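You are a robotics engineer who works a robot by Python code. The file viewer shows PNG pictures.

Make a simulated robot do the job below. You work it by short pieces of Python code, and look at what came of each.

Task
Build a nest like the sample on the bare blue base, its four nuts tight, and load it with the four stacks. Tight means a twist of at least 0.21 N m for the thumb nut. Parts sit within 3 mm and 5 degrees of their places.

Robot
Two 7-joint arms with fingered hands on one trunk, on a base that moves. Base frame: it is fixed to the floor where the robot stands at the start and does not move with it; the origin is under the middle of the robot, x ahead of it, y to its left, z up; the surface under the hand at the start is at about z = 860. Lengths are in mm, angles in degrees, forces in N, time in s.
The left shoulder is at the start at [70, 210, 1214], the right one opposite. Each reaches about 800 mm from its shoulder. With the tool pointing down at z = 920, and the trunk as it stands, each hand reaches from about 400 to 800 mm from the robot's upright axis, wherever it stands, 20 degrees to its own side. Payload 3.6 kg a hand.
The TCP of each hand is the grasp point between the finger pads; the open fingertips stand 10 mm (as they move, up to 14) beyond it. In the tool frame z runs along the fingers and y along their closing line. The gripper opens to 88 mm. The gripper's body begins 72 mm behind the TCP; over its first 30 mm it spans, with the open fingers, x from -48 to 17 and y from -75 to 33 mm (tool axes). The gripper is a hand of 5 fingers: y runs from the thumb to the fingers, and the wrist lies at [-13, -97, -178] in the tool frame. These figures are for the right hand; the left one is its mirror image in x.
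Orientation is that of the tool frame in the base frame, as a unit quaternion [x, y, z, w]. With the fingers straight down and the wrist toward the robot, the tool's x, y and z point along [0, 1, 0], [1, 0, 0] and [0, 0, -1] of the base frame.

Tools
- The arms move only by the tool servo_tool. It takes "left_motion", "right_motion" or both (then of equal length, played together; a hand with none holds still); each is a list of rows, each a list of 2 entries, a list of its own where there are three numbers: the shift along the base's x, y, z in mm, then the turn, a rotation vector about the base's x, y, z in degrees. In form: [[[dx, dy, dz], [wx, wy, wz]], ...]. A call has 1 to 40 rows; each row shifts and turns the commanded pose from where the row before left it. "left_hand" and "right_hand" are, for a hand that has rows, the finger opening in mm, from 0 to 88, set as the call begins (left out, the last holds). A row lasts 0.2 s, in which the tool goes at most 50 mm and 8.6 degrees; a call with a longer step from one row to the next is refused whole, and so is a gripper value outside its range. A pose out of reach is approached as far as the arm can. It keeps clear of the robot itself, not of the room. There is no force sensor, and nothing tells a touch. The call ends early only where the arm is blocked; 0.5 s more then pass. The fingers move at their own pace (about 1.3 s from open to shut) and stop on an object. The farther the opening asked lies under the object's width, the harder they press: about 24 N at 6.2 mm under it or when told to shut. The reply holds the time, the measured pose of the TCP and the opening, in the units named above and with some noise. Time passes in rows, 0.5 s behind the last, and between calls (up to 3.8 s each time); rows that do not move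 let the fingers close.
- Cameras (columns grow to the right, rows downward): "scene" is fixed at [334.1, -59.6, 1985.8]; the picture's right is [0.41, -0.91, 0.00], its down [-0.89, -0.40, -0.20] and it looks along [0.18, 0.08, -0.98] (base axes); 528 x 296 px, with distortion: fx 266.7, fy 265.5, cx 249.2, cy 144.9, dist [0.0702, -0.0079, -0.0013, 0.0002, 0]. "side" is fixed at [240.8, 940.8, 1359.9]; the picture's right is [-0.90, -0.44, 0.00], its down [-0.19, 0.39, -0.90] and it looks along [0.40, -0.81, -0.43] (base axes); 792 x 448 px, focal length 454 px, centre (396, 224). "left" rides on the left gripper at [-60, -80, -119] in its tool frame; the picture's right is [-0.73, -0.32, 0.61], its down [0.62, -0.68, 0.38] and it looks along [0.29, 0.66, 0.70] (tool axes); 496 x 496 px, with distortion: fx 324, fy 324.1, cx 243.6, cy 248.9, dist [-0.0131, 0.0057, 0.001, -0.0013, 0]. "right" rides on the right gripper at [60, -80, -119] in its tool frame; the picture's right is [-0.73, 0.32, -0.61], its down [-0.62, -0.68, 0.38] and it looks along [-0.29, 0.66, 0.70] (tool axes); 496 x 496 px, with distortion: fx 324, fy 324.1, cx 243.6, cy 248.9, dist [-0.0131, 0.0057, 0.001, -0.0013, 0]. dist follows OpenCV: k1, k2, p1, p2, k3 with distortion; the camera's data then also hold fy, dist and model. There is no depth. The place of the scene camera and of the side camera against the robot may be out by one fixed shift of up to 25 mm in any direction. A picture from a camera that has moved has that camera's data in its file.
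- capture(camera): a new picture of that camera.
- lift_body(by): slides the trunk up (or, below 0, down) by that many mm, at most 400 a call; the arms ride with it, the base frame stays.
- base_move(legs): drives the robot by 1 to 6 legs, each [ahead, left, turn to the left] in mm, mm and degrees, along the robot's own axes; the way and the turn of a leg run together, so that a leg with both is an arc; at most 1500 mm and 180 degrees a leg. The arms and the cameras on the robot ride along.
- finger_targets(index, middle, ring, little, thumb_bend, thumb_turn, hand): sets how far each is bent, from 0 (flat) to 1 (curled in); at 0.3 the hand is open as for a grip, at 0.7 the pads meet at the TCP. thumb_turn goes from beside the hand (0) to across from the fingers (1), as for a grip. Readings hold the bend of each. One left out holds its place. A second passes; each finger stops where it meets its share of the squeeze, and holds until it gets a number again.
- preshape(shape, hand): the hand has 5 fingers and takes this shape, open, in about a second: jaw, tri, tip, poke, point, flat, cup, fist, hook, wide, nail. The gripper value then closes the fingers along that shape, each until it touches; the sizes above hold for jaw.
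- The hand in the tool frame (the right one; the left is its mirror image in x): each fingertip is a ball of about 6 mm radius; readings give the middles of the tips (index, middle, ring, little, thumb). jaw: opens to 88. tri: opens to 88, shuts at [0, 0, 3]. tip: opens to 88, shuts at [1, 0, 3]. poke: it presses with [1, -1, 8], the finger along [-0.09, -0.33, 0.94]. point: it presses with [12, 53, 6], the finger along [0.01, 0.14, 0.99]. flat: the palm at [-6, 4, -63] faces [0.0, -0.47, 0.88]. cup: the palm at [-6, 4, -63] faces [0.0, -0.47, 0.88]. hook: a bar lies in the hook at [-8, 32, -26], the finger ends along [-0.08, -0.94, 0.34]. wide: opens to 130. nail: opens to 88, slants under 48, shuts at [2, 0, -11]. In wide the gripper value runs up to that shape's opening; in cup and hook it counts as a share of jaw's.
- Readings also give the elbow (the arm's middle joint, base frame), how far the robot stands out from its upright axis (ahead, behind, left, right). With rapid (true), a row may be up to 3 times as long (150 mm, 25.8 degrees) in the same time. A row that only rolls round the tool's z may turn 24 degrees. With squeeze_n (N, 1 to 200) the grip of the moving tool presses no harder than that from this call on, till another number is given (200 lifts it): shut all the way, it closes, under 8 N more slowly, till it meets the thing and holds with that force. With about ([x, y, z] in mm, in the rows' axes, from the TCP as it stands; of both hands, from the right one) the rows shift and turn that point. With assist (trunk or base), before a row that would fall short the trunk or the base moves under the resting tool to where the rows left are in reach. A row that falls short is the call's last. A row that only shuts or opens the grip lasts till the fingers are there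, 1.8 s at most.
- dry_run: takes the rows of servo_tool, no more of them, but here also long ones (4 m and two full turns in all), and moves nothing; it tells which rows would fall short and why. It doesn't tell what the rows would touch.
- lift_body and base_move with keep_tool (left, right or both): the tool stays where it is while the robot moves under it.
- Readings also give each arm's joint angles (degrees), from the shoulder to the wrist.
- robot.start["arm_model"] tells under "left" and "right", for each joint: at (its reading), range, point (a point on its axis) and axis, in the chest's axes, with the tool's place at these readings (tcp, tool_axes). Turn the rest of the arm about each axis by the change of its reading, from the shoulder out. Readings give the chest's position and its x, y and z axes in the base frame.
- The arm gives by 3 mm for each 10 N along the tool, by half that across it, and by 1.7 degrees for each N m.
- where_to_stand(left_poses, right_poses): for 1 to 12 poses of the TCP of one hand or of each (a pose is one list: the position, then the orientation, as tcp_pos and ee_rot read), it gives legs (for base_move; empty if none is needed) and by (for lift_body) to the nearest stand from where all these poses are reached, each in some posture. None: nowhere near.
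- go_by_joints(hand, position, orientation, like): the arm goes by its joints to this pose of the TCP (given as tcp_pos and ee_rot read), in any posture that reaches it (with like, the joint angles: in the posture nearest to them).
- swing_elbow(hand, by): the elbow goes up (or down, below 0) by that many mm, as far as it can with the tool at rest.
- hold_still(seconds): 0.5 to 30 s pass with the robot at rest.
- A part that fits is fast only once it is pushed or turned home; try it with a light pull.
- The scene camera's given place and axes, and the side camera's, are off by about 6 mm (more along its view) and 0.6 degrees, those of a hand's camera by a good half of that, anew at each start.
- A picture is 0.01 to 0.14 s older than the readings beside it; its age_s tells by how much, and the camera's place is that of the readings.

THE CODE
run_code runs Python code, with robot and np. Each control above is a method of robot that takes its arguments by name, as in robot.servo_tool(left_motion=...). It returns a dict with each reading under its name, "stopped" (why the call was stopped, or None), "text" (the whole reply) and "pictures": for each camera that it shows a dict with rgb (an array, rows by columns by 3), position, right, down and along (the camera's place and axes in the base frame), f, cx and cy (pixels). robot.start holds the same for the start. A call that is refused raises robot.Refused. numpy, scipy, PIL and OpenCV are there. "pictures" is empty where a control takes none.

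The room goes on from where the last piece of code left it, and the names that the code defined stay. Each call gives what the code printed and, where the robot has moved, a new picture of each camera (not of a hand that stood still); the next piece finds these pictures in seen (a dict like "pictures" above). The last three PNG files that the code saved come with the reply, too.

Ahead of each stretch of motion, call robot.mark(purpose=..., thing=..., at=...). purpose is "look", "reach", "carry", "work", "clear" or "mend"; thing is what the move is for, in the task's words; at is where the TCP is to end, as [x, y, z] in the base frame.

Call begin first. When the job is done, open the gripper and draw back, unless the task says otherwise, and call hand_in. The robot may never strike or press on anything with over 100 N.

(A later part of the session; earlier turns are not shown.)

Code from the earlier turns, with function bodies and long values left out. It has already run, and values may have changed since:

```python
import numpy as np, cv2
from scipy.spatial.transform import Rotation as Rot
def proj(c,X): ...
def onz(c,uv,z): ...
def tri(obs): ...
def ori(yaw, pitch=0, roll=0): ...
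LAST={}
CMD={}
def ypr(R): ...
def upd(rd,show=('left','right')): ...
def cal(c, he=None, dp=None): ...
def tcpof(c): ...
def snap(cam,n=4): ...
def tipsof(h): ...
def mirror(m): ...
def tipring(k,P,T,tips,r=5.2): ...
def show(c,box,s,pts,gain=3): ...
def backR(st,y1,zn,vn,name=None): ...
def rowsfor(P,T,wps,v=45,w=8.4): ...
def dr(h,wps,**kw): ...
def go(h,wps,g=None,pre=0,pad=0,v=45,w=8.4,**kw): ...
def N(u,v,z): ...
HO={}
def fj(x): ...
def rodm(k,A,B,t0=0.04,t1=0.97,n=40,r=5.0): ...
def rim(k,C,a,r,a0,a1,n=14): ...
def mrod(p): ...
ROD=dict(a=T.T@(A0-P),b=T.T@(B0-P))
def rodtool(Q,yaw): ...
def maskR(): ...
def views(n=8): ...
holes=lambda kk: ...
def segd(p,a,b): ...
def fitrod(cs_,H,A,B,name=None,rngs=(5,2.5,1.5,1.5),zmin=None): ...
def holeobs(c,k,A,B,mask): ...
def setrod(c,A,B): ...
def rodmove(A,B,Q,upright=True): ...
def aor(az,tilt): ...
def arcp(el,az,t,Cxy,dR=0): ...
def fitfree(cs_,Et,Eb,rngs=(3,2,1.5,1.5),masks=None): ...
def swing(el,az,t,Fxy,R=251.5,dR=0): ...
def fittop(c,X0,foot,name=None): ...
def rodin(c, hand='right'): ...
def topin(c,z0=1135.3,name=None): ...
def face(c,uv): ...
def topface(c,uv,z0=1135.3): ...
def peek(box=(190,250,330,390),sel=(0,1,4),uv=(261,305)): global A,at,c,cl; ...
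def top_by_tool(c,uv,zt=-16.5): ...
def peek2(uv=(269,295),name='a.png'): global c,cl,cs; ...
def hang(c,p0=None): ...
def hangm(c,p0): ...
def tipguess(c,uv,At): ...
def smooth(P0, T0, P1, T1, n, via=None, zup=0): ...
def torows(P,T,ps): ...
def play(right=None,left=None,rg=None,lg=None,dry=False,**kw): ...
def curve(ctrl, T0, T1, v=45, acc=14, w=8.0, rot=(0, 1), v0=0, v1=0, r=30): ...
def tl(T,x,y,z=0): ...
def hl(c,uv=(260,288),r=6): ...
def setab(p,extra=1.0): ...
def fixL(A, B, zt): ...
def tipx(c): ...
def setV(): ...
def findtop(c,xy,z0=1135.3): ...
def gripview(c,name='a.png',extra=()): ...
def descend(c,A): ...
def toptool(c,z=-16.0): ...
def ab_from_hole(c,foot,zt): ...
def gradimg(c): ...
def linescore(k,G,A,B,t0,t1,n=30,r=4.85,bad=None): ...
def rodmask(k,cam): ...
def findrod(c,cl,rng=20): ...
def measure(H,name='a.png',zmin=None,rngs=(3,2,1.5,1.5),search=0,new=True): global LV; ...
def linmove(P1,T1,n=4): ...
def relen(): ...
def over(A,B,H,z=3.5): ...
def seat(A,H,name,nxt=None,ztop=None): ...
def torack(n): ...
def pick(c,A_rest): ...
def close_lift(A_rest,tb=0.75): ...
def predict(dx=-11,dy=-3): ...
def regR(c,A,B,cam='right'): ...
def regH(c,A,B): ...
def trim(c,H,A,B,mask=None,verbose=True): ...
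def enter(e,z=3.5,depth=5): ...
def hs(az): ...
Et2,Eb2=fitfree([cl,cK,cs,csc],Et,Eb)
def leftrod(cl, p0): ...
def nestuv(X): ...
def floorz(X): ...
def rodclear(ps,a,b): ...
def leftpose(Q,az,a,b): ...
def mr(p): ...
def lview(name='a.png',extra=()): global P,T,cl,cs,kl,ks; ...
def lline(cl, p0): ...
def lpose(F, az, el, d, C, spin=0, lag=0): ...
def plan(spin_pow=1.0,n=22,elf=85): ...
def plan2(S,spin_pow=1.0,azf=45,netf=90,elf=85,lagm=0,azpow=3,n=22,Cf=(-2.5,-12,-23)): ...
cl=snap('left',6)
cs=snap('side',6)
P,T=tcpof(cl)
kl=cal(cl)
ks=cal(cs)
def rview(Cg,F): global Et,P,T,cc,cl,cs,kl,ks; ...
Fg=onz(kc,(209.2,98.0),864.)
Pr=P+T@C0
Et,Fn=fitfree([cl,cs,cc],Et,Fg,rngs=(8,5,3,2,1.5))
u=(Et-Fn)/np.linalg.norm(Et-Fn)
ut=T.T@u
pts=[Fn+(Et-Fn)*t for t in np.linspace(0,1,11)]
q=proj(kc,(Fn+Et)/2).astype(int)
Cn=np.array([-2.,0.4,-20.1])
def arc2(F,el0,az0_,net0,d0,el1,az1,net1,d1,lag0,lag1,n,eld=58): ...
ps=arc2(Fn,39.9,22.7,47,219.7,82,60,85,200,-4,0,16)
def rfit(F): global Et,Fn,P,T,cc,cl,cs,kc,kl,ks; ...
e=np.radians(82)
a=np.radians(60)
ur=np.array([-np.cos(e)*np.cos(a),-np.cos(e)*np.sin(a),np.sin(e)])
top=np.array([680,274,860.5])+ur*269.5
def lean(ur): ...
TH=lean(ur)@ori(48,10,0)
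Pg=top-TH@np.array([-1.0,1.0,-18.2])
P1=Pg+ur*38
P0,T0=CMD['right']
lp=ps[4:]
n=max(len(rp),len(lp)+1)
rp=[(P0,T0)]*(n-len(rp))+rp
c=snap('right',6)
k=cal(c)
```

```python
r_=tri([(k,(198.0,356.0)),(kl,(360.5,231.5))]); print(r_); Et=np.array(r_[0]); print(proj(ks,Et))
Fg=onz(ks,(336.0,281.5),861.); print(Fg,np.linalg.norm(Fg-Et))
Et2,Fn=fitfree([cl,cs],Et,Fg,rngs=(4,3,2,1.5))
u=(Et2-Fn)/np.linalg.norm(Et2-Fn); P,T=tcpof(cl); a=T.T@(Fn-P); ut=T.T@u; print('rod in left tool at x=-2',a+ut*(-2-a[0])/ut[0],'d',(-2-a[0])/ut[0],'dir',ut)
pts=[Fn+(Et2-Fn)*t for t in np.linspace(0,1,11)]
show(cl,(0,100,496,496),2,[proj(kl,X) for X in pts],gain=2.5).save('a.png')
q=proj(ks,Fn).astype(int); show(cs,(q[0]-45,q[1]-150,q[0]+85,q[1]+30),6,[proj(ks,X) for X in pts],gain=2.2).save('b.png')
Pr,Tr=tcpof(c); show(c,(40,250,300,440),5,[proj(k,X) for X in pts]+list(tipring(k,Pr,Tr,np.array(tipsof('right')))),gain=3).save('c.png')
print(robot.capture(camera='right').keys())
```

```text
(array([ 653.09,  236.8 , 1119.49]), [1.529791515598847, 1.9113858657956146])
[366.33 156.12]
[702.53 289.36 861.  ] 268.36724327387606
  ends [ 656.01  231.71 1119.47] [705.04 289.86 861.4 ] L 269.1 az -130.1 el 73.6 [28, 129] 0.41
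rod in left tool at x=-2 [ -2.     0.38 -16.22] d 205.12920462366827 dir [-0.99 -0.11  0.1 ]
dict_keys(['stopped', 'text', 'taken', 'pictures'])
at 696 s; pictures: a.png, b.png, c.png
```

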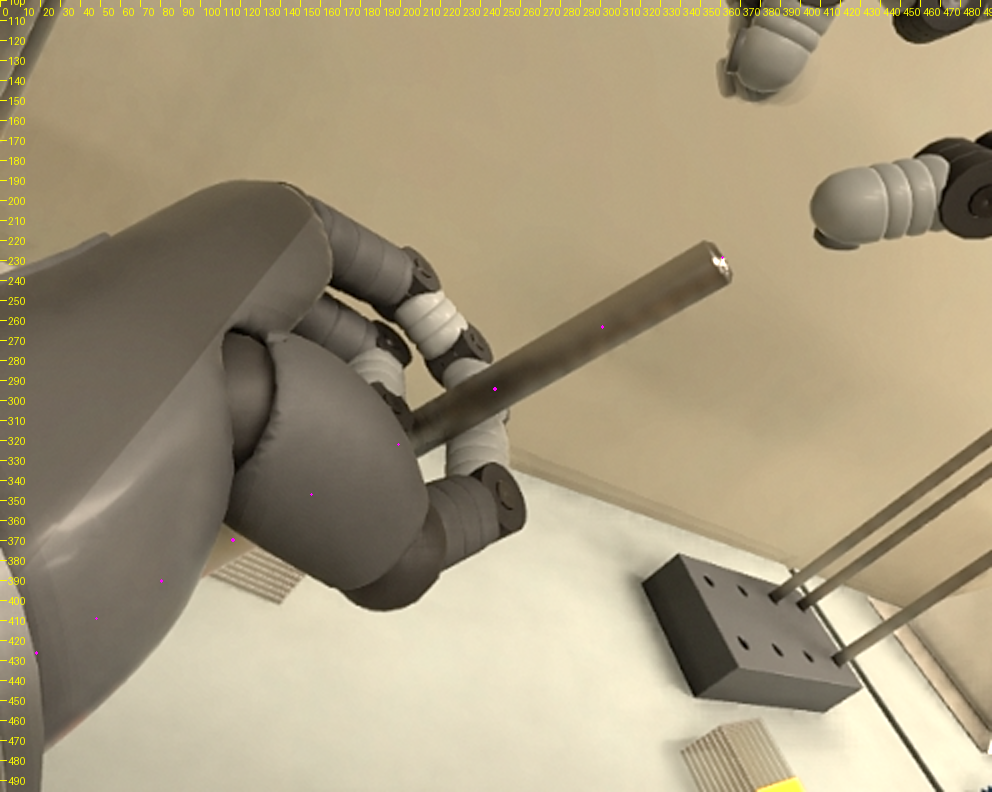

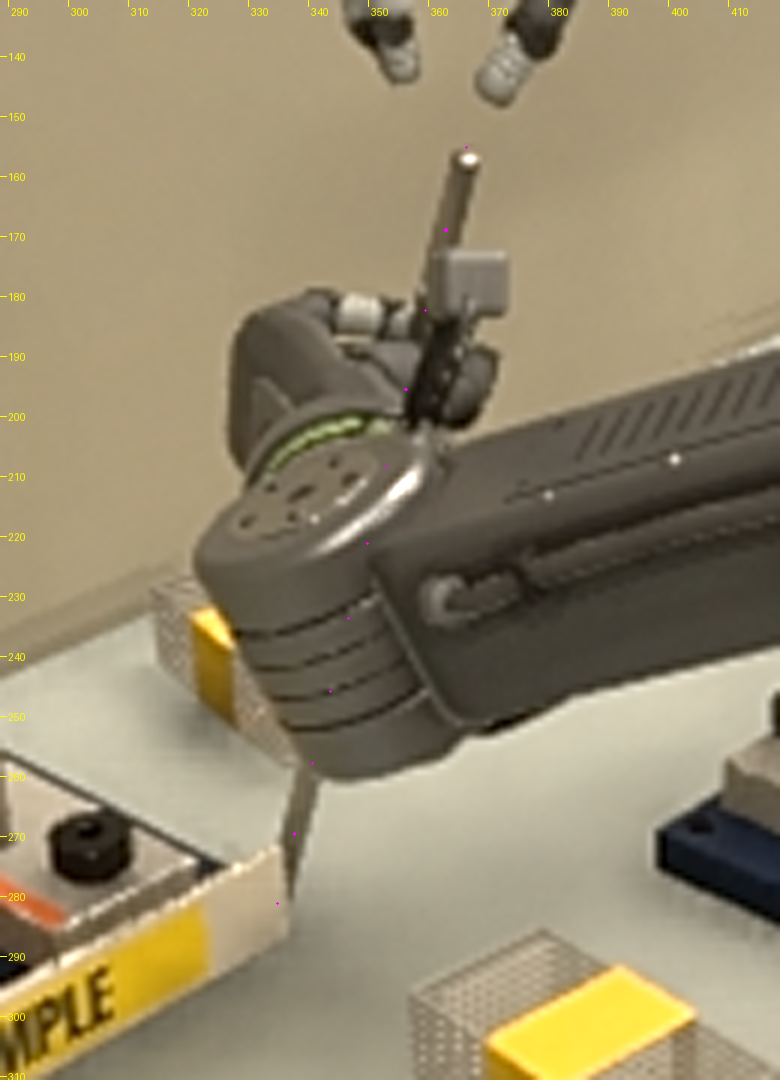

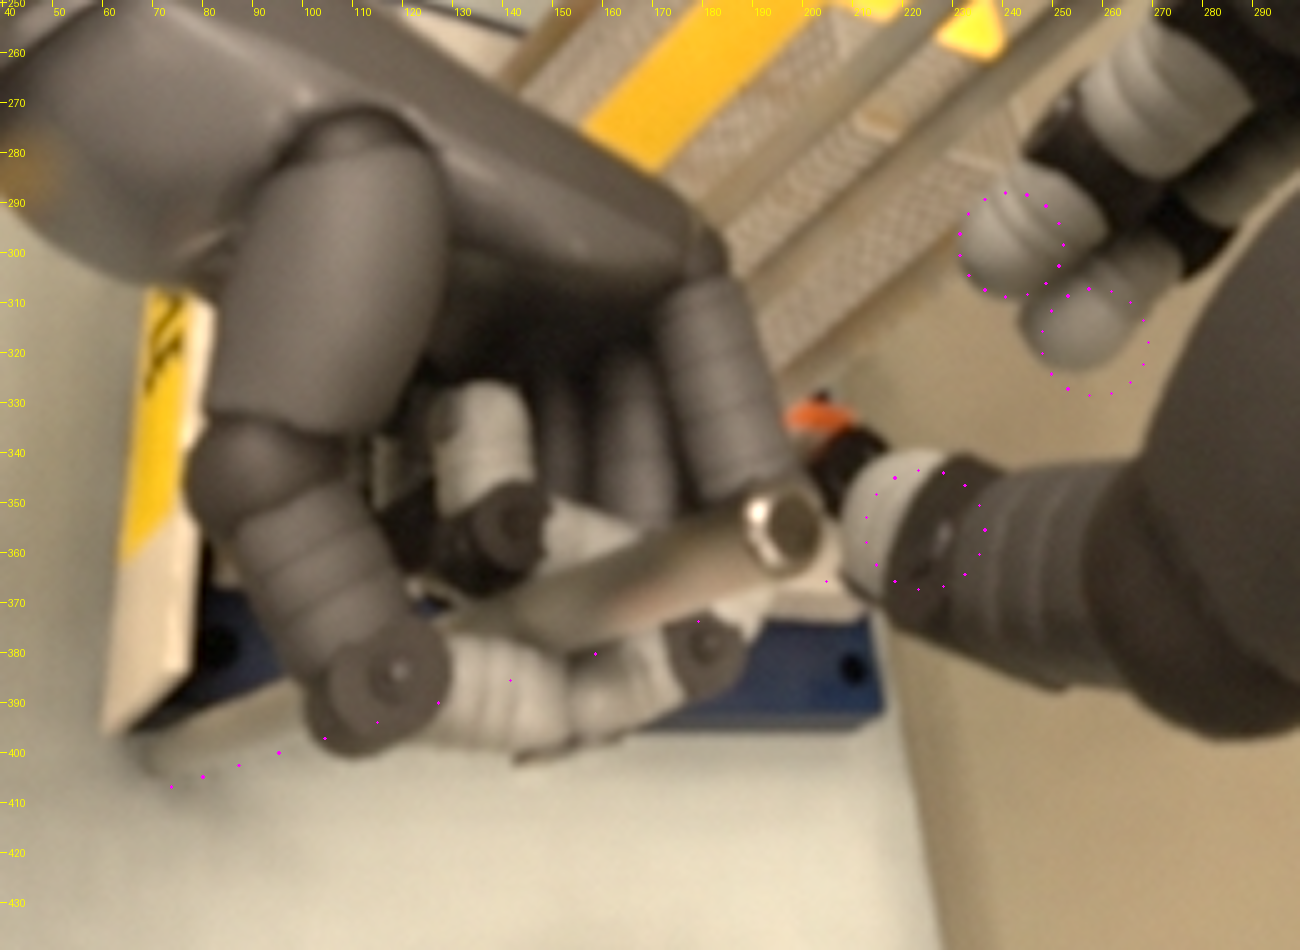

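```python
A,at=topface(c,(198,356),1119.6); print(A,at)
Ff=onz(k,(71.5,401.0),861.4); print('foot by right cam',Ff,np.linalg.norm(Ff-A))
ur=(A-Ff)/np.linalg.norm(A-Ff); print(np.degrees(np.arcsin(ur[2])),np.degrees(np.arctan2(ur[1],ur[0])))
TH=lean(ur)@ori(48,10,0); print(ypr(TH))
Pr,Tr=tcpof(c); P0,T0=CMD['right']; OFFR=Pr-P0; print(OFFR)
Pg=A-TH@np.array([-1.0,-1.0,-18.2])-OFFR; print(Pg)
rp=curve([P0,Pg+ur*26,Pg],T0,TH,v=11,acc=5,rot=(0,0.45),r=[8]); print(len(rp),play(right=rp,dry=True).split('\n')[0])
for Q,R in rp: print((R.T@(A-Q-OFFR)).round(1))
```

```text
  face [198.68 355.08] top [ 654.52  237.5  1119.6 ] in tool [ -0.07 -16.97  25.45] hand-cmd [0.12 1.83 1.6 ]
[ 654.52  237.5  1119.6 ] [ -0.07 -16.97  25.45]
foot by right cam [703.72 296.49 861.4 ] 269.3833284241412
73.43269596999379 -129.830400646175
[48.09 26.56  0.62]
[0.12 1.83 1.6 ]
[ 659.56  243.18 1102.18]
7 every row is in reach
[ -0.2 -15.7  22.8]
[ -0.4 -12.4  16.6]
[-0.8 -7.6  8.9]
[-1.  -4.3  0.5]
[-1.  -2.7 -8.5]
[ -1.   -1.5 -15.4]
[ -1.   -1.  -18.2]
at 698 s; pictures: scene, side
```

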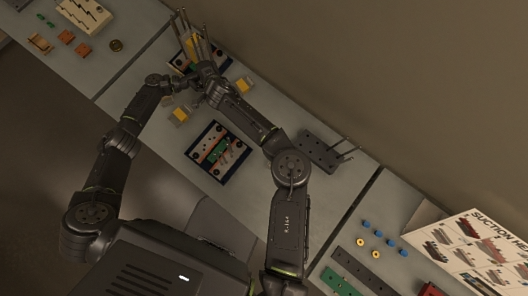

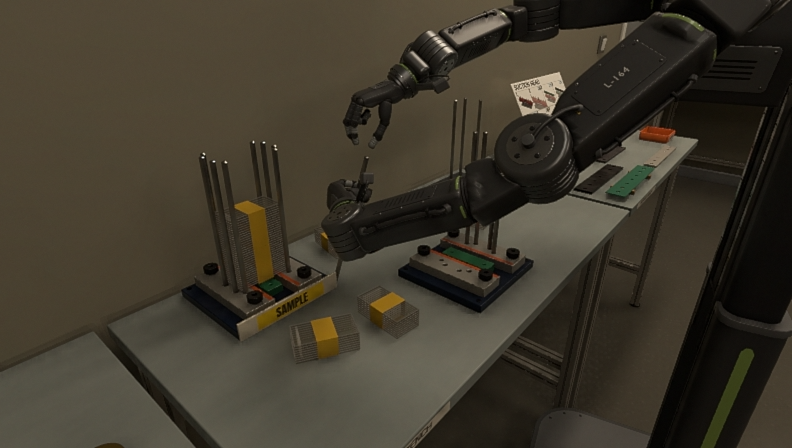

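```python
robot.mark(purpose='reach',thing='rod',at=Pg.round(0).tolist())
rd=play(right=rp)
def hview():
    global c,cl,k,kl,Pr,Tr
    c=snap('right',6); cl=snap('left',6); k=cal(c); kl=cal(cl); Pr,Tr=tcpof(c); rest=Tr.T@(A-Pr)
    print(hl(c,(260,297)),toptool(c,rest[2]),rest.round(1),tipsof('right'),LAST['rd']['right_bend'])
    gripview(c,'a.png',[proj(k,A)]); show(cl,(190,130,440,370),4,[proj(kl,A)],gain=3).save('b.png')
hview()
```

```text
t=700.0 right pos [ 658.   244.9 1105.3] ypr [48.04 26.24  0.67] gap 15.6 err [-1.6  1.7  3.1] rot [-0.2   0.25 -0.05]
[258.86 305.81] [ -1.45  -0.45 -16.26] [ -1.9   0.3 -16.3] [[1.2, 9.8, 3.2], [-8.5, 8.5, 3.2], [-1.0, -20.7, 1.7]] [0.66, 0.68, 0.95, 0.96, 0.6, 1.0]
at 702 s; pictures: scene, right, side, a.png, b.png
```

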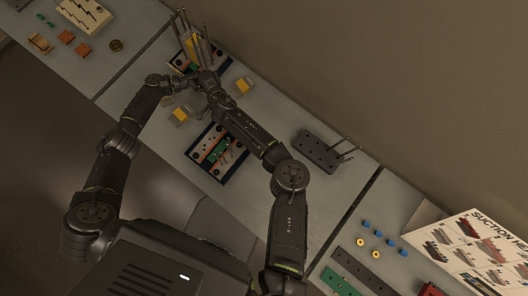

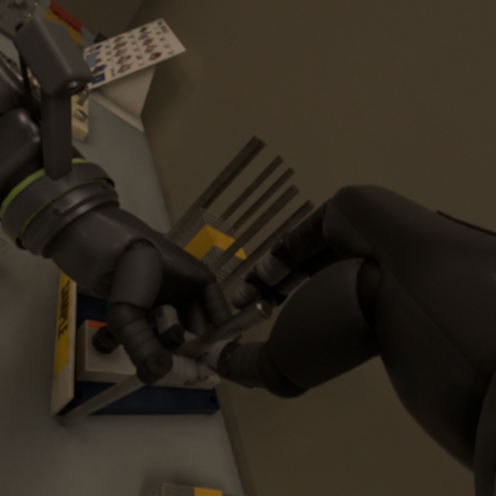

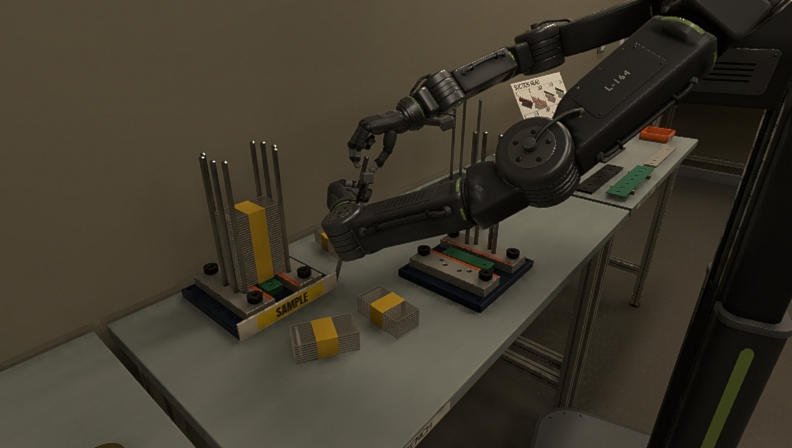

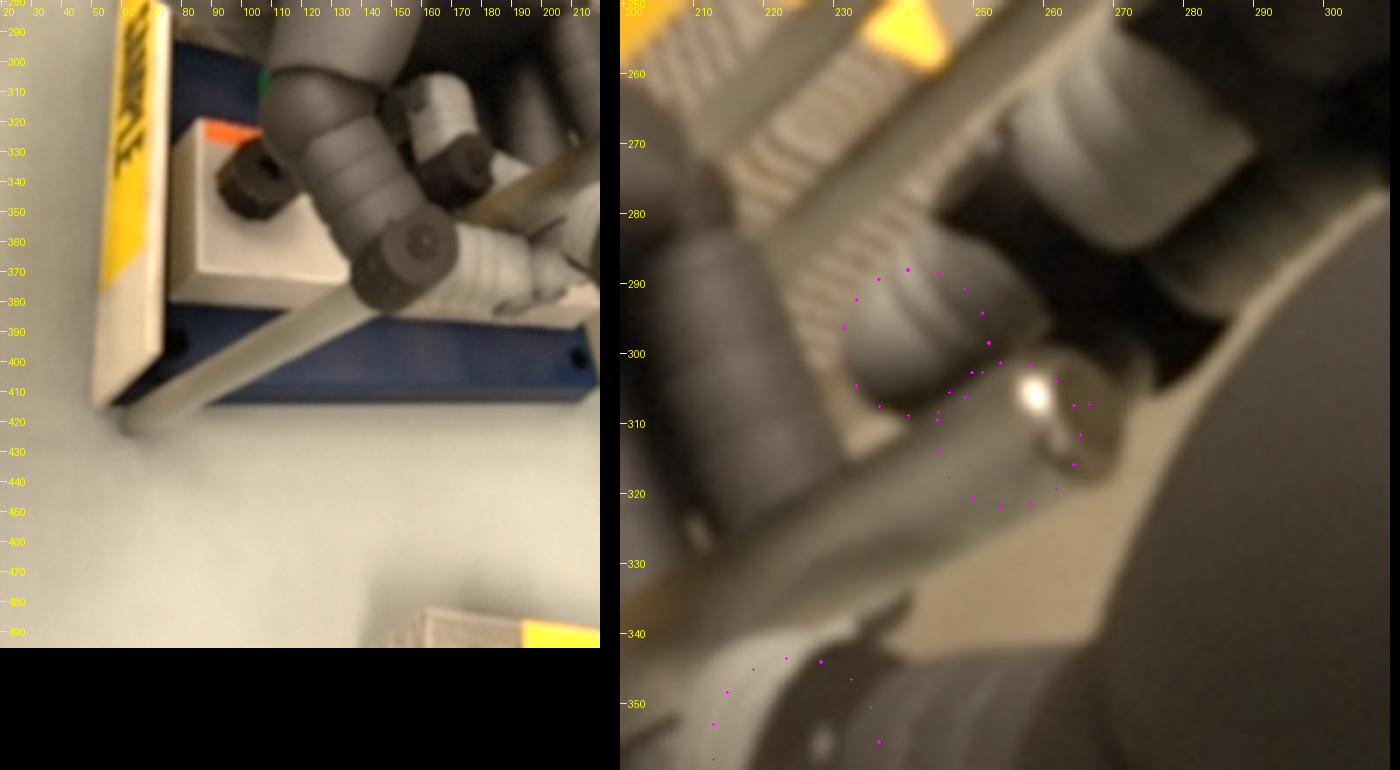

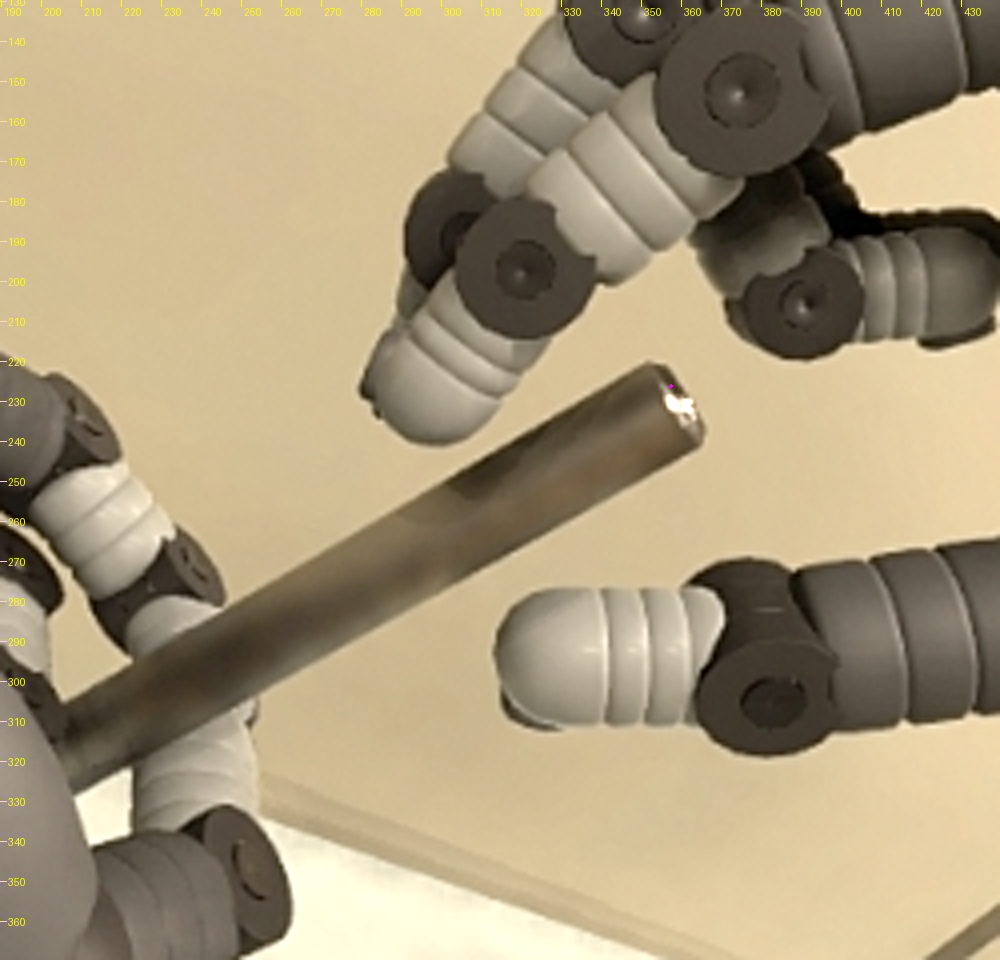

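```python
P0,T0=CMD['right']; d=T0@np.array([-0.4,-4.6,1.6])
play([(P0+d*0.5,T0),(P0+d,T0)])
hview()
rest=Tr.T@(A-Pr); at=toptool(c,rest[2])
if -2.2<at[0]<0.6 and 2<at[1]<7:
    rd=robot.finger_targets(thumb_bend=0.75,hand='right'); upd(rd,[]); hview()
```

```text
t=705.0 right pos [ 656.8  243.  1099.8] ypr [47.89 26.25  0.7 ] gap 15.6 err [-0.8  2.6  1.1] rot [-0.17  0.26 -0.19]
[263.72 296.15] [ -0.12   2.88 -19.51] [ -1.6   4.  -19.5] [[1.2, 9.8, 3.2], [-8.5, 8.5, 3.2], [-1.0, -20.7, 1.7]] [0.66, 0.68, 0.95, 0.96, 0.6, 1.0]
[268.65 287.52] [ -0.36  10.67 -18.85] [ -0.2   4.4 -18.9] [[0.0, 13.3, 4.5], [-8.3, 8.9, 4.4], [2.0, -3.1, 1.6]] [0.6, 0.67, 0.95, 0.96, 0.7, 1.0]
at 711 s; pictures: scene, right, side, a.png, b.png
```

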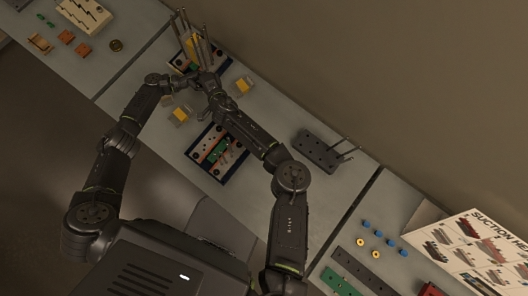

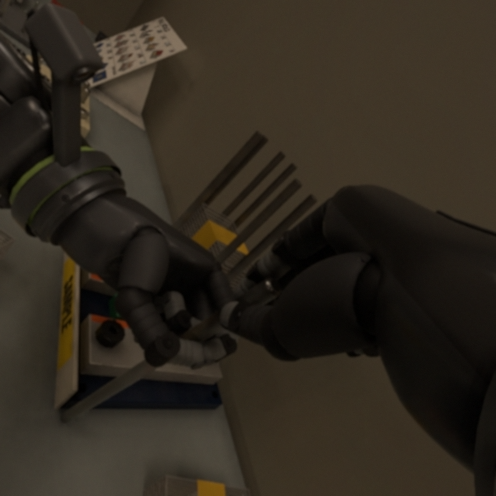

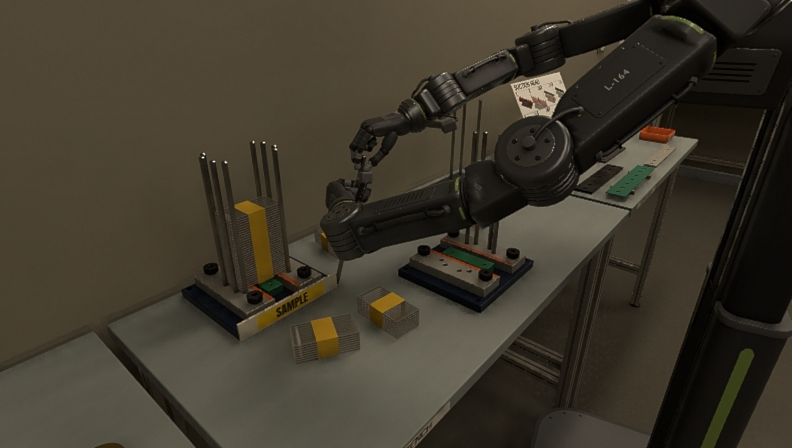

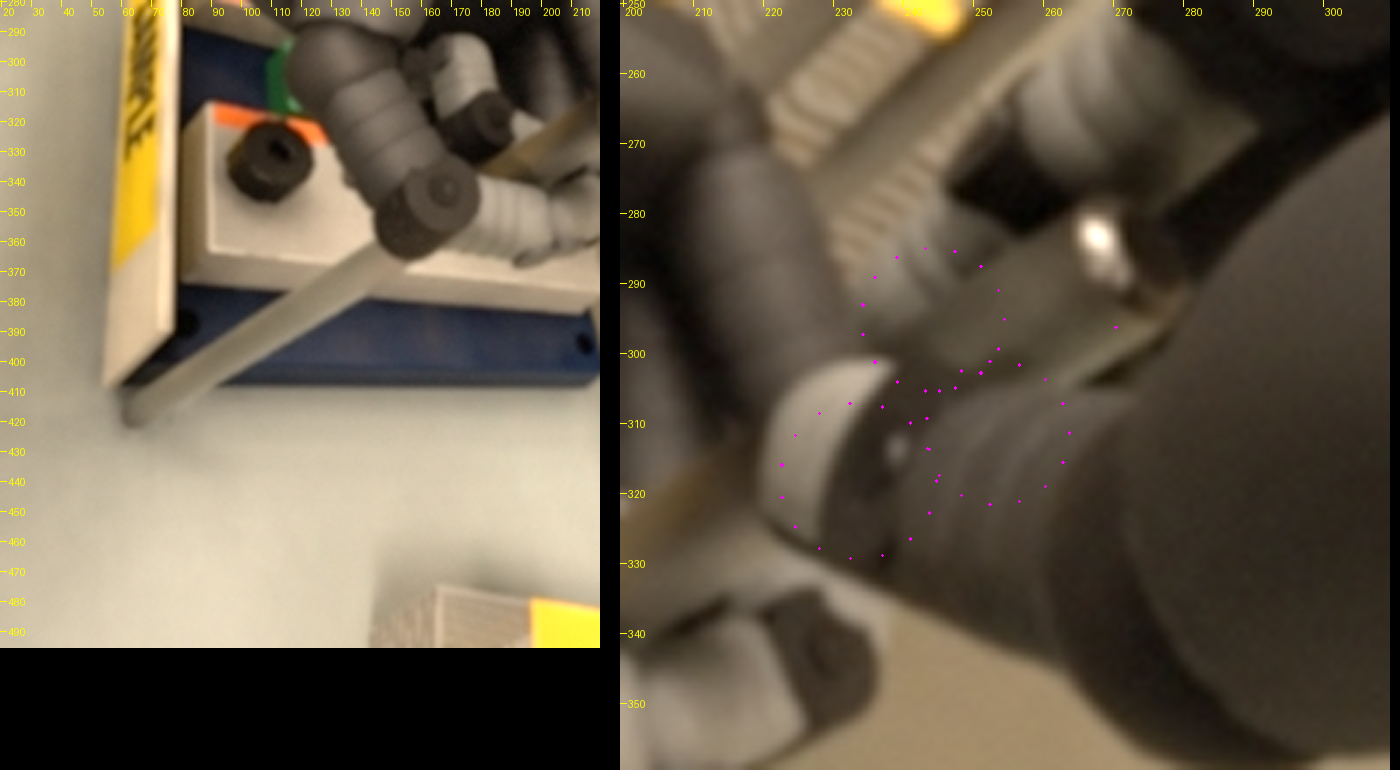

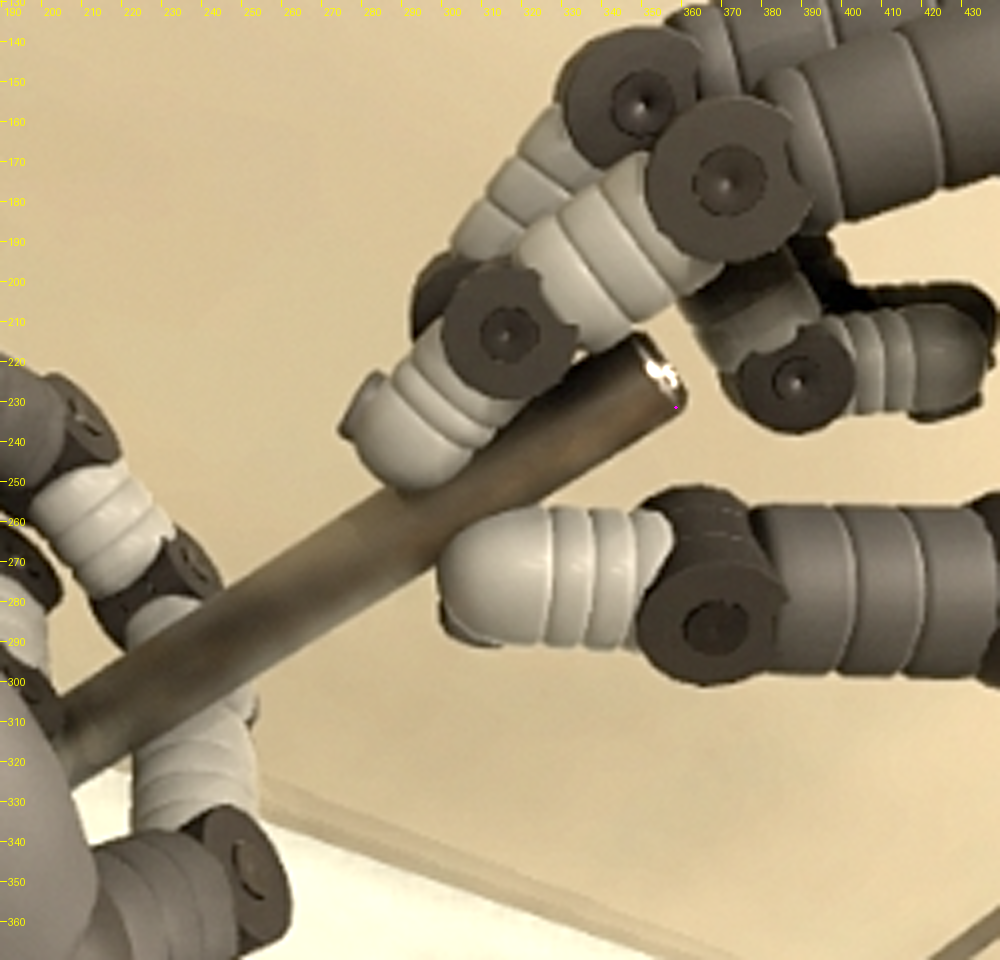

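```python
Pr,Tr=tcpof(c); h0=hl(c,(266,284)); a_=toptool(c,-18.9); Ff=onz(k,(63.5,416.5),861.4); At=Pr+Tr@a_; print(h0,a_,At,Ff,np.linalg.norm(At-Ff))
u0=(At-Ff)/np.linalg.norm(At-Ff); Pl,Tl=tcpof(cl); Rg=Ff+u0*((Pl+Tl@Cn-Ff)@u0); print('ring point',Rg,'in left tool',Tl.T@(Rg-Pl))
ROD.update(a=a_,b=Tr.T@(At-u0*269.5-Pr)); print(ROD)
P0,T0=CMD['right']; rp=[]
for f,hz in zip((0.0,0.06,0.2,0.4,0.62,0.82,0.95,1.0),(2,5,7,9,10,11,12,12)):
    u=u0*(1-f)+np.array([0,0,1.])*f; u/=np.linalg.norm(u); cr=np.cross(u0,u); dR=Rot.from_rotvec(cr/max(np.linalg.norm(cr),1e-9)*np.arcsin(np.linalg.norm(cr))).as_matrix()
    s=(Rg[2]-(Ff[2]+hz))/u[2]; topn=Rg+u*(269.5-s); rp.append((topn+dR@(P0-At),dR@T0))
print([p[0].round(1) for p in rp],ypr(rp[-1][1]))
robot.mark(purpose='carry',thing='rod',at=rp[-1][0].round(0).tolist())
rd=play(right=rp)
c=snap('right',6); cl=snap('left',6); k=cal(c); kl=cal(cl); Pr,Tr=tcpof(c); print(hl(c,(266,284)),tipsof('right'))
pts=[Pr+Tr@(ROD['a']+(ROD['b']-ROD['a'])*t) for t in np.linspace(0,1,11)]
gripview(c,'a.png',[proj(k,X) for X in pts]); show(cl,(0,100,440,496),2,[proj(kl,X) for X in pts],gain=3).save('b.png')
```

```text
[267.78 283.36] [ -0.33  10.63 -18.9 ] [ 658.33  241.56 1122.39] [702.   294.85 861.4 ] 269.9342455857145
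ring point [ 668.7   254.21 1060.42] in left tool [ -2.18   0.29 -22.42]
{'a': array([ -0.33,  10.63, -18.9 ]), 'b': array([  0.95, -42.85, 245.24])}
[array([ 657.3,  240.1, 1100.3]), array([ 657.1,  239.8, 1104.3]), array([ 657.6,  240.5, 1108.6]), array([ 658.8,  242. , 1113.2]), array([ 660.6,  244.1, 1116.4]), array([ 662.4,  246.3, 1118.7]), array([ 663.6,  247.8, 1120.2]), array([ 664.1,  248.4, 1120.3])] [48.02 11.78 -0.06]
t=713.8 right pos [ 663.3  249.9 1123. ] ypr [48.06 11.81 -0.02] gap 1.6 err [-0.8  1.5  2.7] rot [0.04 0.01 0.05]
[268.34 280.4 ] [[0.0, 16.8, 4.5], [-9.3, 7.7, 3.2], [2.8, -0.1, 0.9]]
at 716 s; pictures: scene, right, side, a.png, b.png
```

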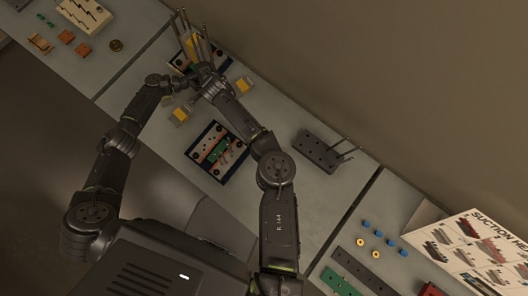

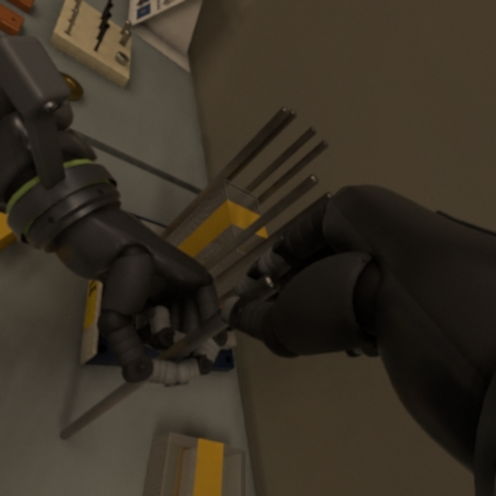

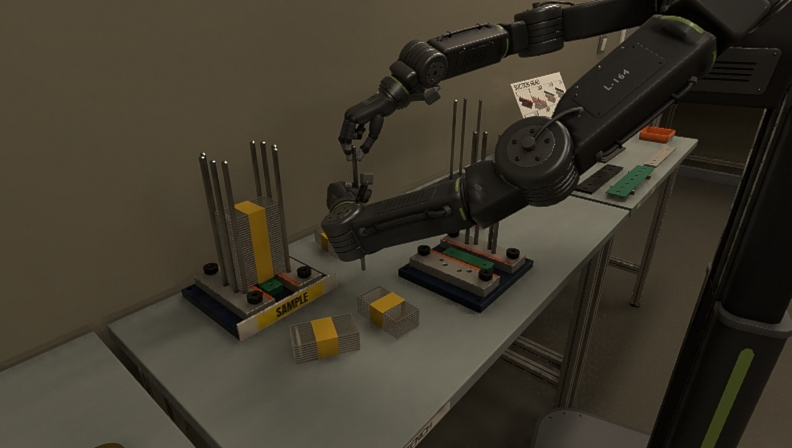

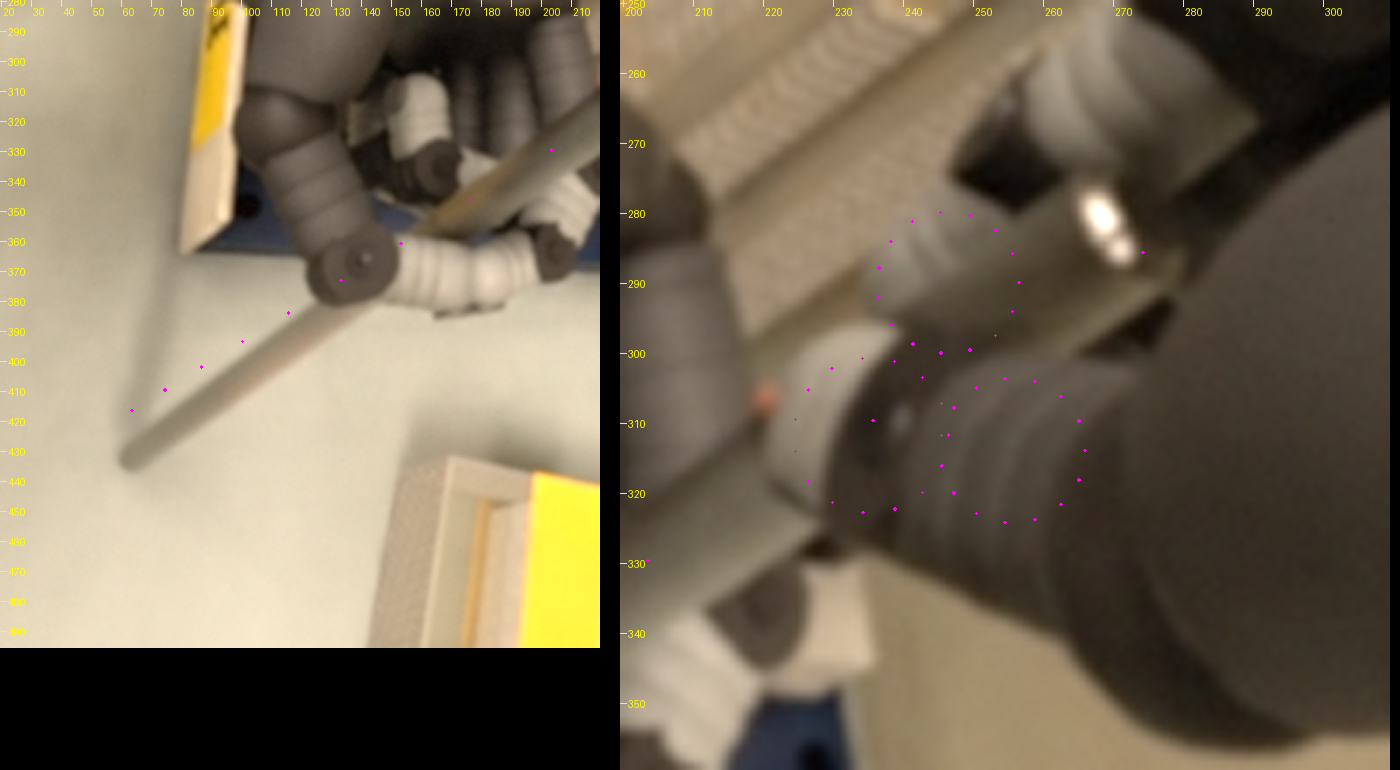

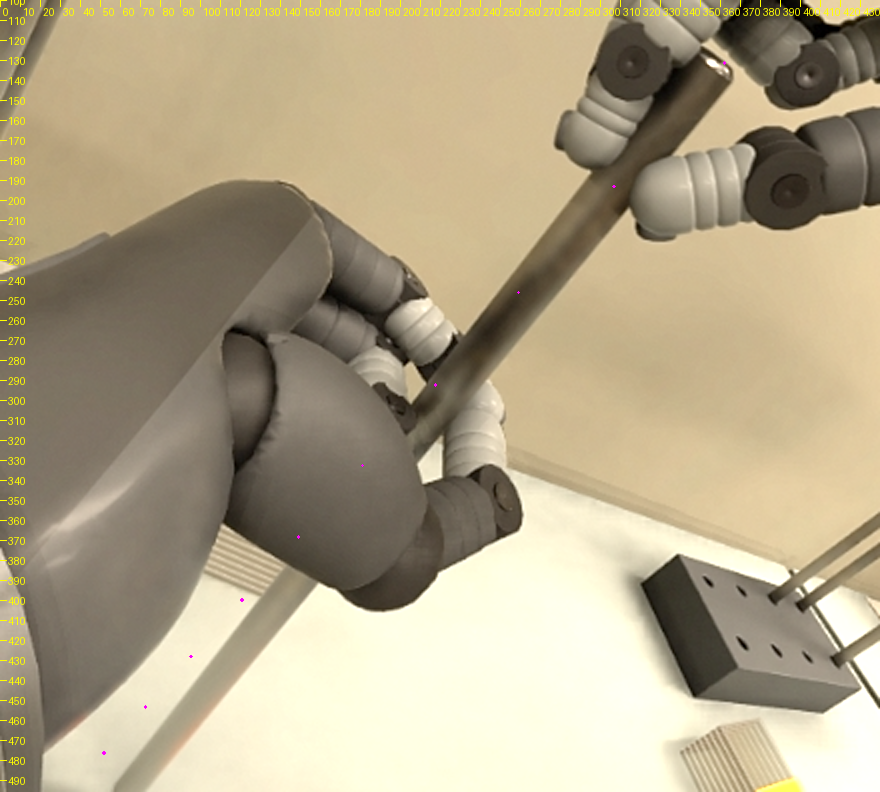

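```python
cs=snap('side',6); ks=cal(cs)
r_=tri([(k,(62.0,433.5)),(ks,(363.3,270.0))]); print(r_)
At=Pr+Tr@toptool(c,-19); 
Et,Eb=fitfree([c,cl,cs],At,np.array(r_[0]),rngs=(5,3,2,1.5))
print('in right tool',Tr.T@(Et-Pr),Tr.T@(Eb-Pr))
Pl,Tl=tcpof(cl); u=(Et-Eb)/np.linalg.norm(Et-Eb); a=Tl.T@(Eb-Pl); ut=Tl.T@u; print('rod in left tool at x=-2',a+ut*(-2-a[0])/ut[0],'dir',ut,tipsof('left'),LAST['rd']['left_bend'])
pts=[Eb+(Et-Eb)*t for t in np.linspace(0,1,11)]
show(c,(40,250,300,460),5,[proj(k,X) for X in pts],gain=3).save('a.png')
q=proj(ks,Eb).astype(int); show(cs,(q[0]-55,q[1]-160,q[0]+65,q[1]+30),5,[proj(ks,X) for X in pts],gain=2.2).save('b.png')
```

```text
(array([665.1 , 243.57, 873.96]), [1.5420138857926495, 0.491787551397705])
  ends [ 669.52  258.28 1143.76] [663.91 243.05 874.01] L 270.2 az 69.8 el 86.6 [99, 89, 123] 0.525
in right tool [  0.91  12.95 -18.77] [ -4.79 -56.78 242.25]
rod in left tool at x=-2 [ -2.    -0.34 -23.73] dir [-0.98  0.07 -0.19] [[-4.2, 1.8, -9.7], [6.9, -3.3, -48.0], [-0.5, -3.8, -12.6]] [0.76, 1.0, 1.0, 1.0, 0.56, 1.0]
at 719 s; pictures: a.png, b.png
```

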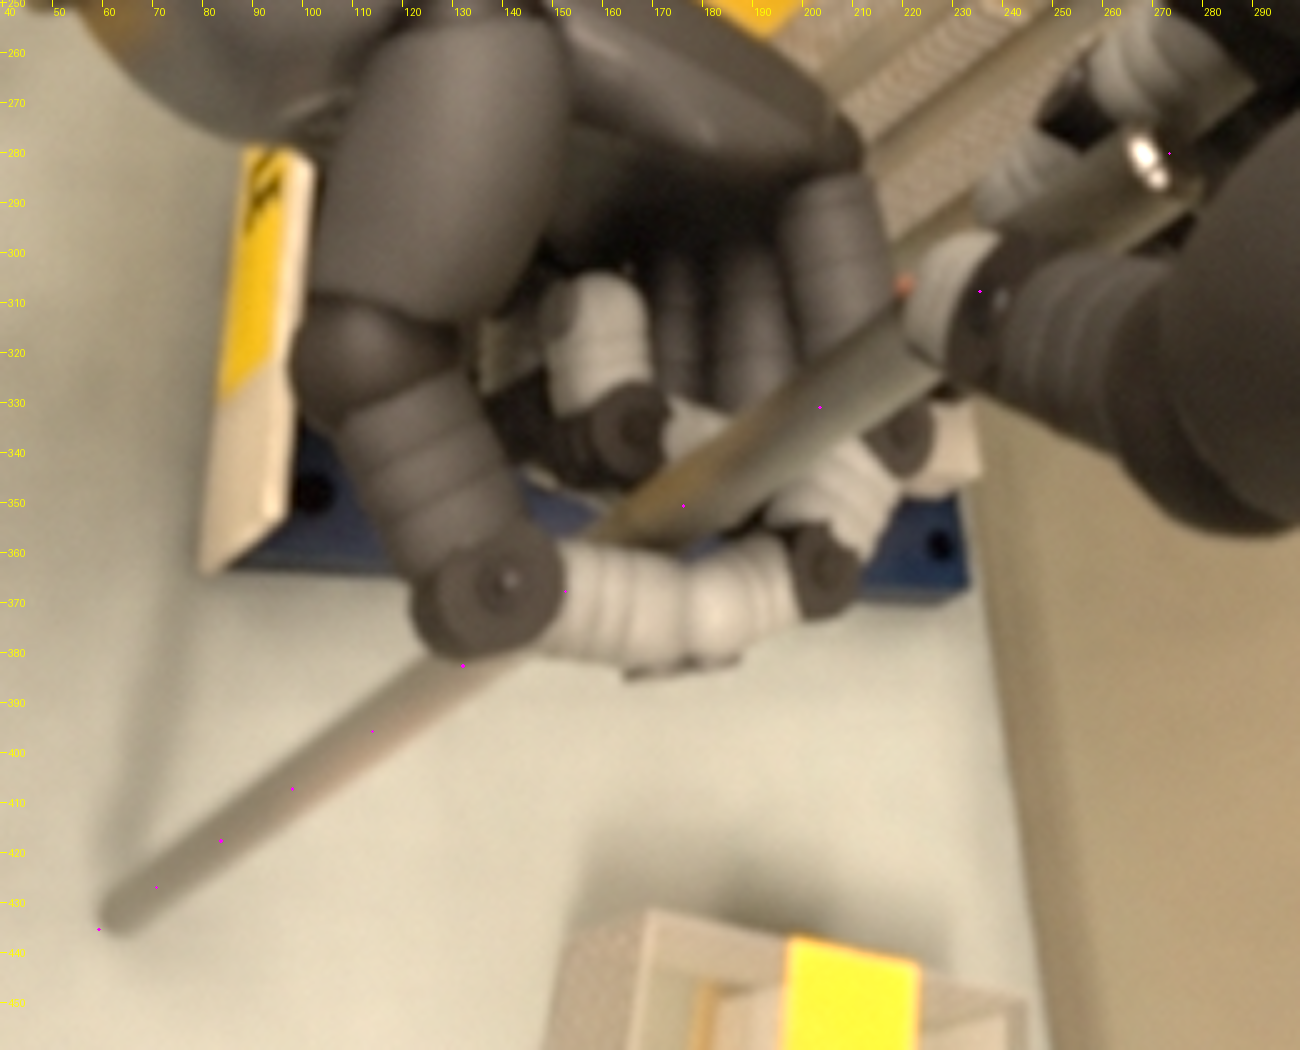

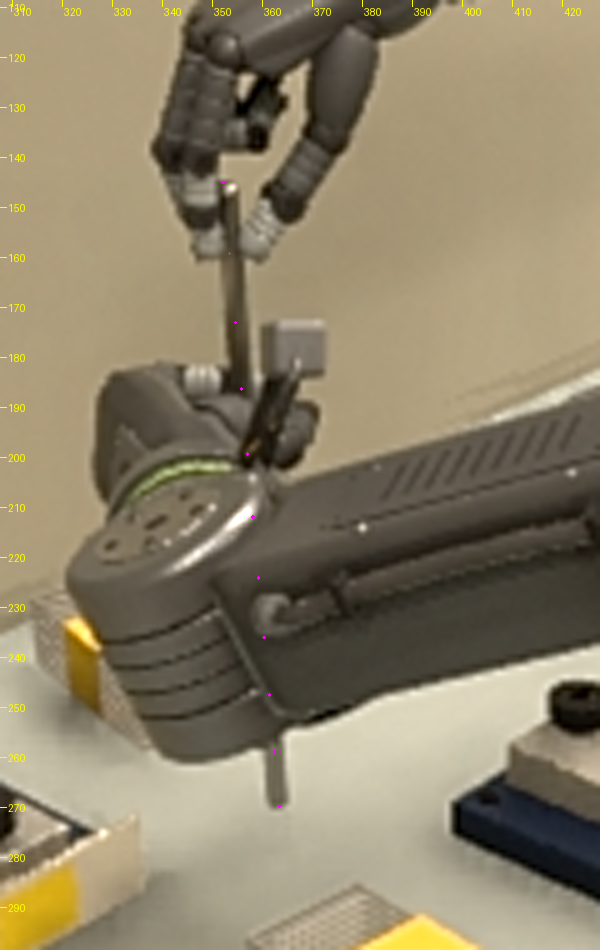

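```python
ROD.update(a=Tr.T@(Et-Pr),b=Tr.T@(Eb-Pr)); ROD['a']=np.array([0.0,12.0,-18.5]); relen(); print(ROD)
H=HO['Lnc']; print(H)
P1,T1=rodtool(H+[2,3,16],45); P0,T0=CMD['right']; print(P1,ypr(T1))
Pl0,Tl0=CMD['left']; zl=Tl0[:,2]*[1,1,0]; zl/=np.linalg.norm(zl)
PARK=(np.array([552.,351,985]),ori(-110))
lp=[(Pl0,Tl0)]*3+curve([Pl0,Pl0-zl*75+[0,0,3],PARK[0]],Tl0,PARK[1],v=30,acc=10,rot=(0.22,1.0),r=[22])
rp=curve([P0,P0+[0,-4,60],np.r_[560,232,P0[2]+62],P1],T0,T1,v=28,acc=5.0,rot=(0.1,0.85),r=[16,50])
rp=[(P0,T0)]*2+rp
for i in range(max(len(rp),len(lp))):
    Q,R=rp[min(i,len(rp)-1)]; Ql,Rl=lp[min(i,len(lp)-1)]; a,b=Q+R@ROD['a'],Q+R@ROD['b']; m=b+(a-b)*(Ql[2]-b[2])/(a[2]-b[2])
    print(i,b.round(0),'rod in left tool',(Rl.T@(m-Ql)).round(0))
print(play(right=rp,left=lp,dry=True).split('\n')[0][:300])
```

```text
{'a': array([  0. ,  12. , -18.5]), 'b': array([ -4.77, -56.6 , 241.56])}
[455.52 185.33 897.8 ]
[ 452.4   183.71 1161.85] [45.13 14.78  1.02]
0 [664. 241. 872.] rod in left tool [  3.   0. -23.]
1 [664. 241. 872.] rod in left tool [  3.   0. -23.]
2 [664. 240. 876.] rod in left tool [  3.   0. -22.]
3 [664. 240. 883.] rod in left tool [  2.   0. -19.]
4 [664. 239. 896.] rod in left tool [  1.   0. -12.]
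5 [664. 239. 913.] rod in left tool [ 0.  0. -0.]
6 [657. 238. 931.] rod in left tool [-2. -7. 13.]
7 [632. 236. 933.] rod in left tool [ -5. -32.  28.]
8 [607. 235. 933.] rod in left tool [-10. -55.  44.]
9 [583. 232. 933.] rod in left tool [-25. -72.  66.]
10 [559. 227. 931.] rod in left tool [-45. -79.  89.]
11 [535. 220. 928.] rod in left tool [-67. -77. 110.]
12 [513. 212. 924.] rod in left tool [-90. -66. 128.]
13 [494. 205. 921.] rod in left tool [-111.  -48.  140.]
14 [479. 198. 918.] rod in left tool [-129.  -24.  146.]
15 [467. 193. 916.] rod in left tool [-143.    5.  146.]
16 [460. 190. 914.] rod in left tool [-149.   36.  139.]
17 [458. 188. 914.] rod in left tool [-149.   67.  126.]
18 [458. 188. 914.] rod in left tool [-141.   95.  109.]
19 [458. 188. 914.] rod in left tool [-130.  120.   91.]
20 [458. 188. 914.] rod in left tool [-115.  142.   71.]
21 [458. 188. 914.] rod in left tool [-96. 160.  51.]
22 [458. 188. 914.] rod in left tool [-75. 173.  31.]
23 [458. 188. 914.] rod in left tool [-53. 181.  14.]
24 [458. 188. 914.] rod in left tool [-39. 184.   4.]
25 [458. 188. 914.] rod in left tool [-33. 185.   0.]
left hand would fall short: row 8, 9, 10, 11, 12, 13, 14, 15, 16, 17, 18, 19, 20, 21, 22, 23, 24, 25 (row 8: joint 6 at its end (1 is at the shoulder); short by 6.0 mm and 0.0 degrees; another posture of the arm reaches the last pose; with assist the robot looks for a place from which the rows are i
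at 721 s; pictures: scene, side
```

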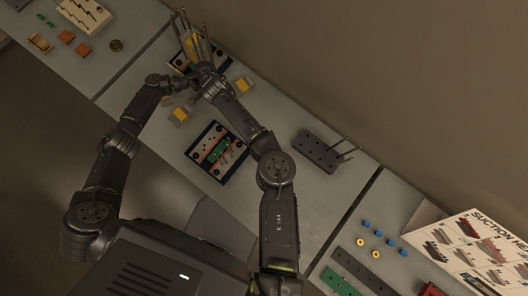

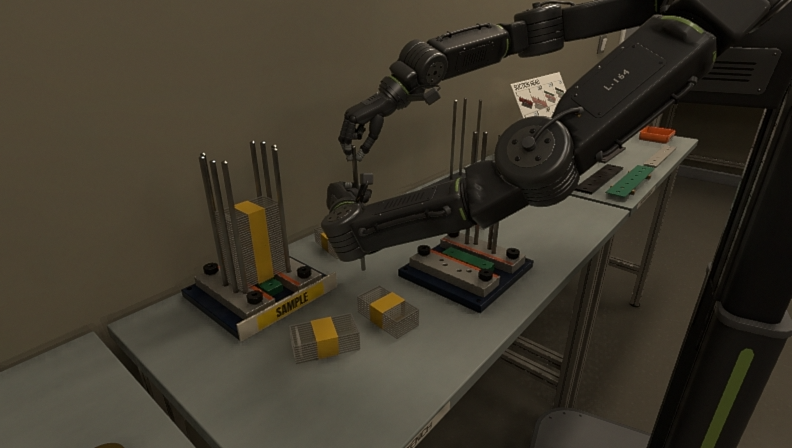

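```python
rp=curve([P0,P0+[-3,-50,48],np.r_[570,198,P0[2]+62],P1],T0,T1,v=28,acc=5.0,rot=(0.1,0.85),r=[25,40])
rp=[(P0,T0)]*3+rp
for via,rot in (([-25,30,0],(0.1,1)),([-40,25,0],(0.15,1)),([-50,30,-5],(0.25,1)),([-60,40,0],(0.3,1.0)),([-30,15,10],(0.0,1.0))):
    lp=[(Pl0,Tl0)]*7+curve([Pl0,Pl0+via,PARK[0]],Tl0,PARK[1],v=30,acc=8,rot=rot,r=[22])
    print(via,rot,len(lp),play(left=lp,dry=True).split('\n')[0][:200])
print(play(right=rp,dry=True).split('\n')[0][:200],len(rp))
```

```text
[-25, 30, 0] (0.1, 1) 28 left hand would fall short: row 13, 14, 15, 16, 17, 18, 19, 20, 21, 22, 23, 24, 25, 26, 27 (row 13: joint 6 at its end (1 is at the shoulder); short by 9.0 mm and 7.0 degrees; another posture of the a
[-40, 25, 0] (0.15, 1) 29 left hand would fall short: row 15, 16, 17, 18, 19, 20, 21, 22, 23, 24, 25, 26, 27, 28 (row 15: joint 5, 6 at its end (1 is at the shoulder); short by 9.0 mm and 7.0 degrees; another posture of the ar
[-50, 30, -5] (0.25, 1) 31 left hand would fall short: row 17, 18, 19, 20, 21, 22, 23, 24, 25, 26, 27, 28, 29, 30 (row 17: joint 5, 6 at its end (1 is at the shoulder); short by 7.0 mm and 7.0 degrees; another posture of the ar
[-60, 40, 0] (0.3, 1.0) 33 left hand would fall short: row 19, 20, 21, 22, 23, 24, 25, 26, 27, 28, 29, 30, 31, 32 (row 19: joint 5, 6 at its end (1 is at the shoulder); short by 7.0 mm and 7.0 degrees; another posture of the ar
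[-30, 15, 10] (0.0, 1.0) 26 left hand would fall short: row 12, 13, 14, 15, 16, 17, 18, 19, 20, 21, 22, 23, 24, 25 (row 12: joint 6 at its end (1 is at the shoulder); short by 11.0 mm and 7.0 degrees; another posture of the arm 
every row is in reach 18
at 723 s; pictures: scene, side
```

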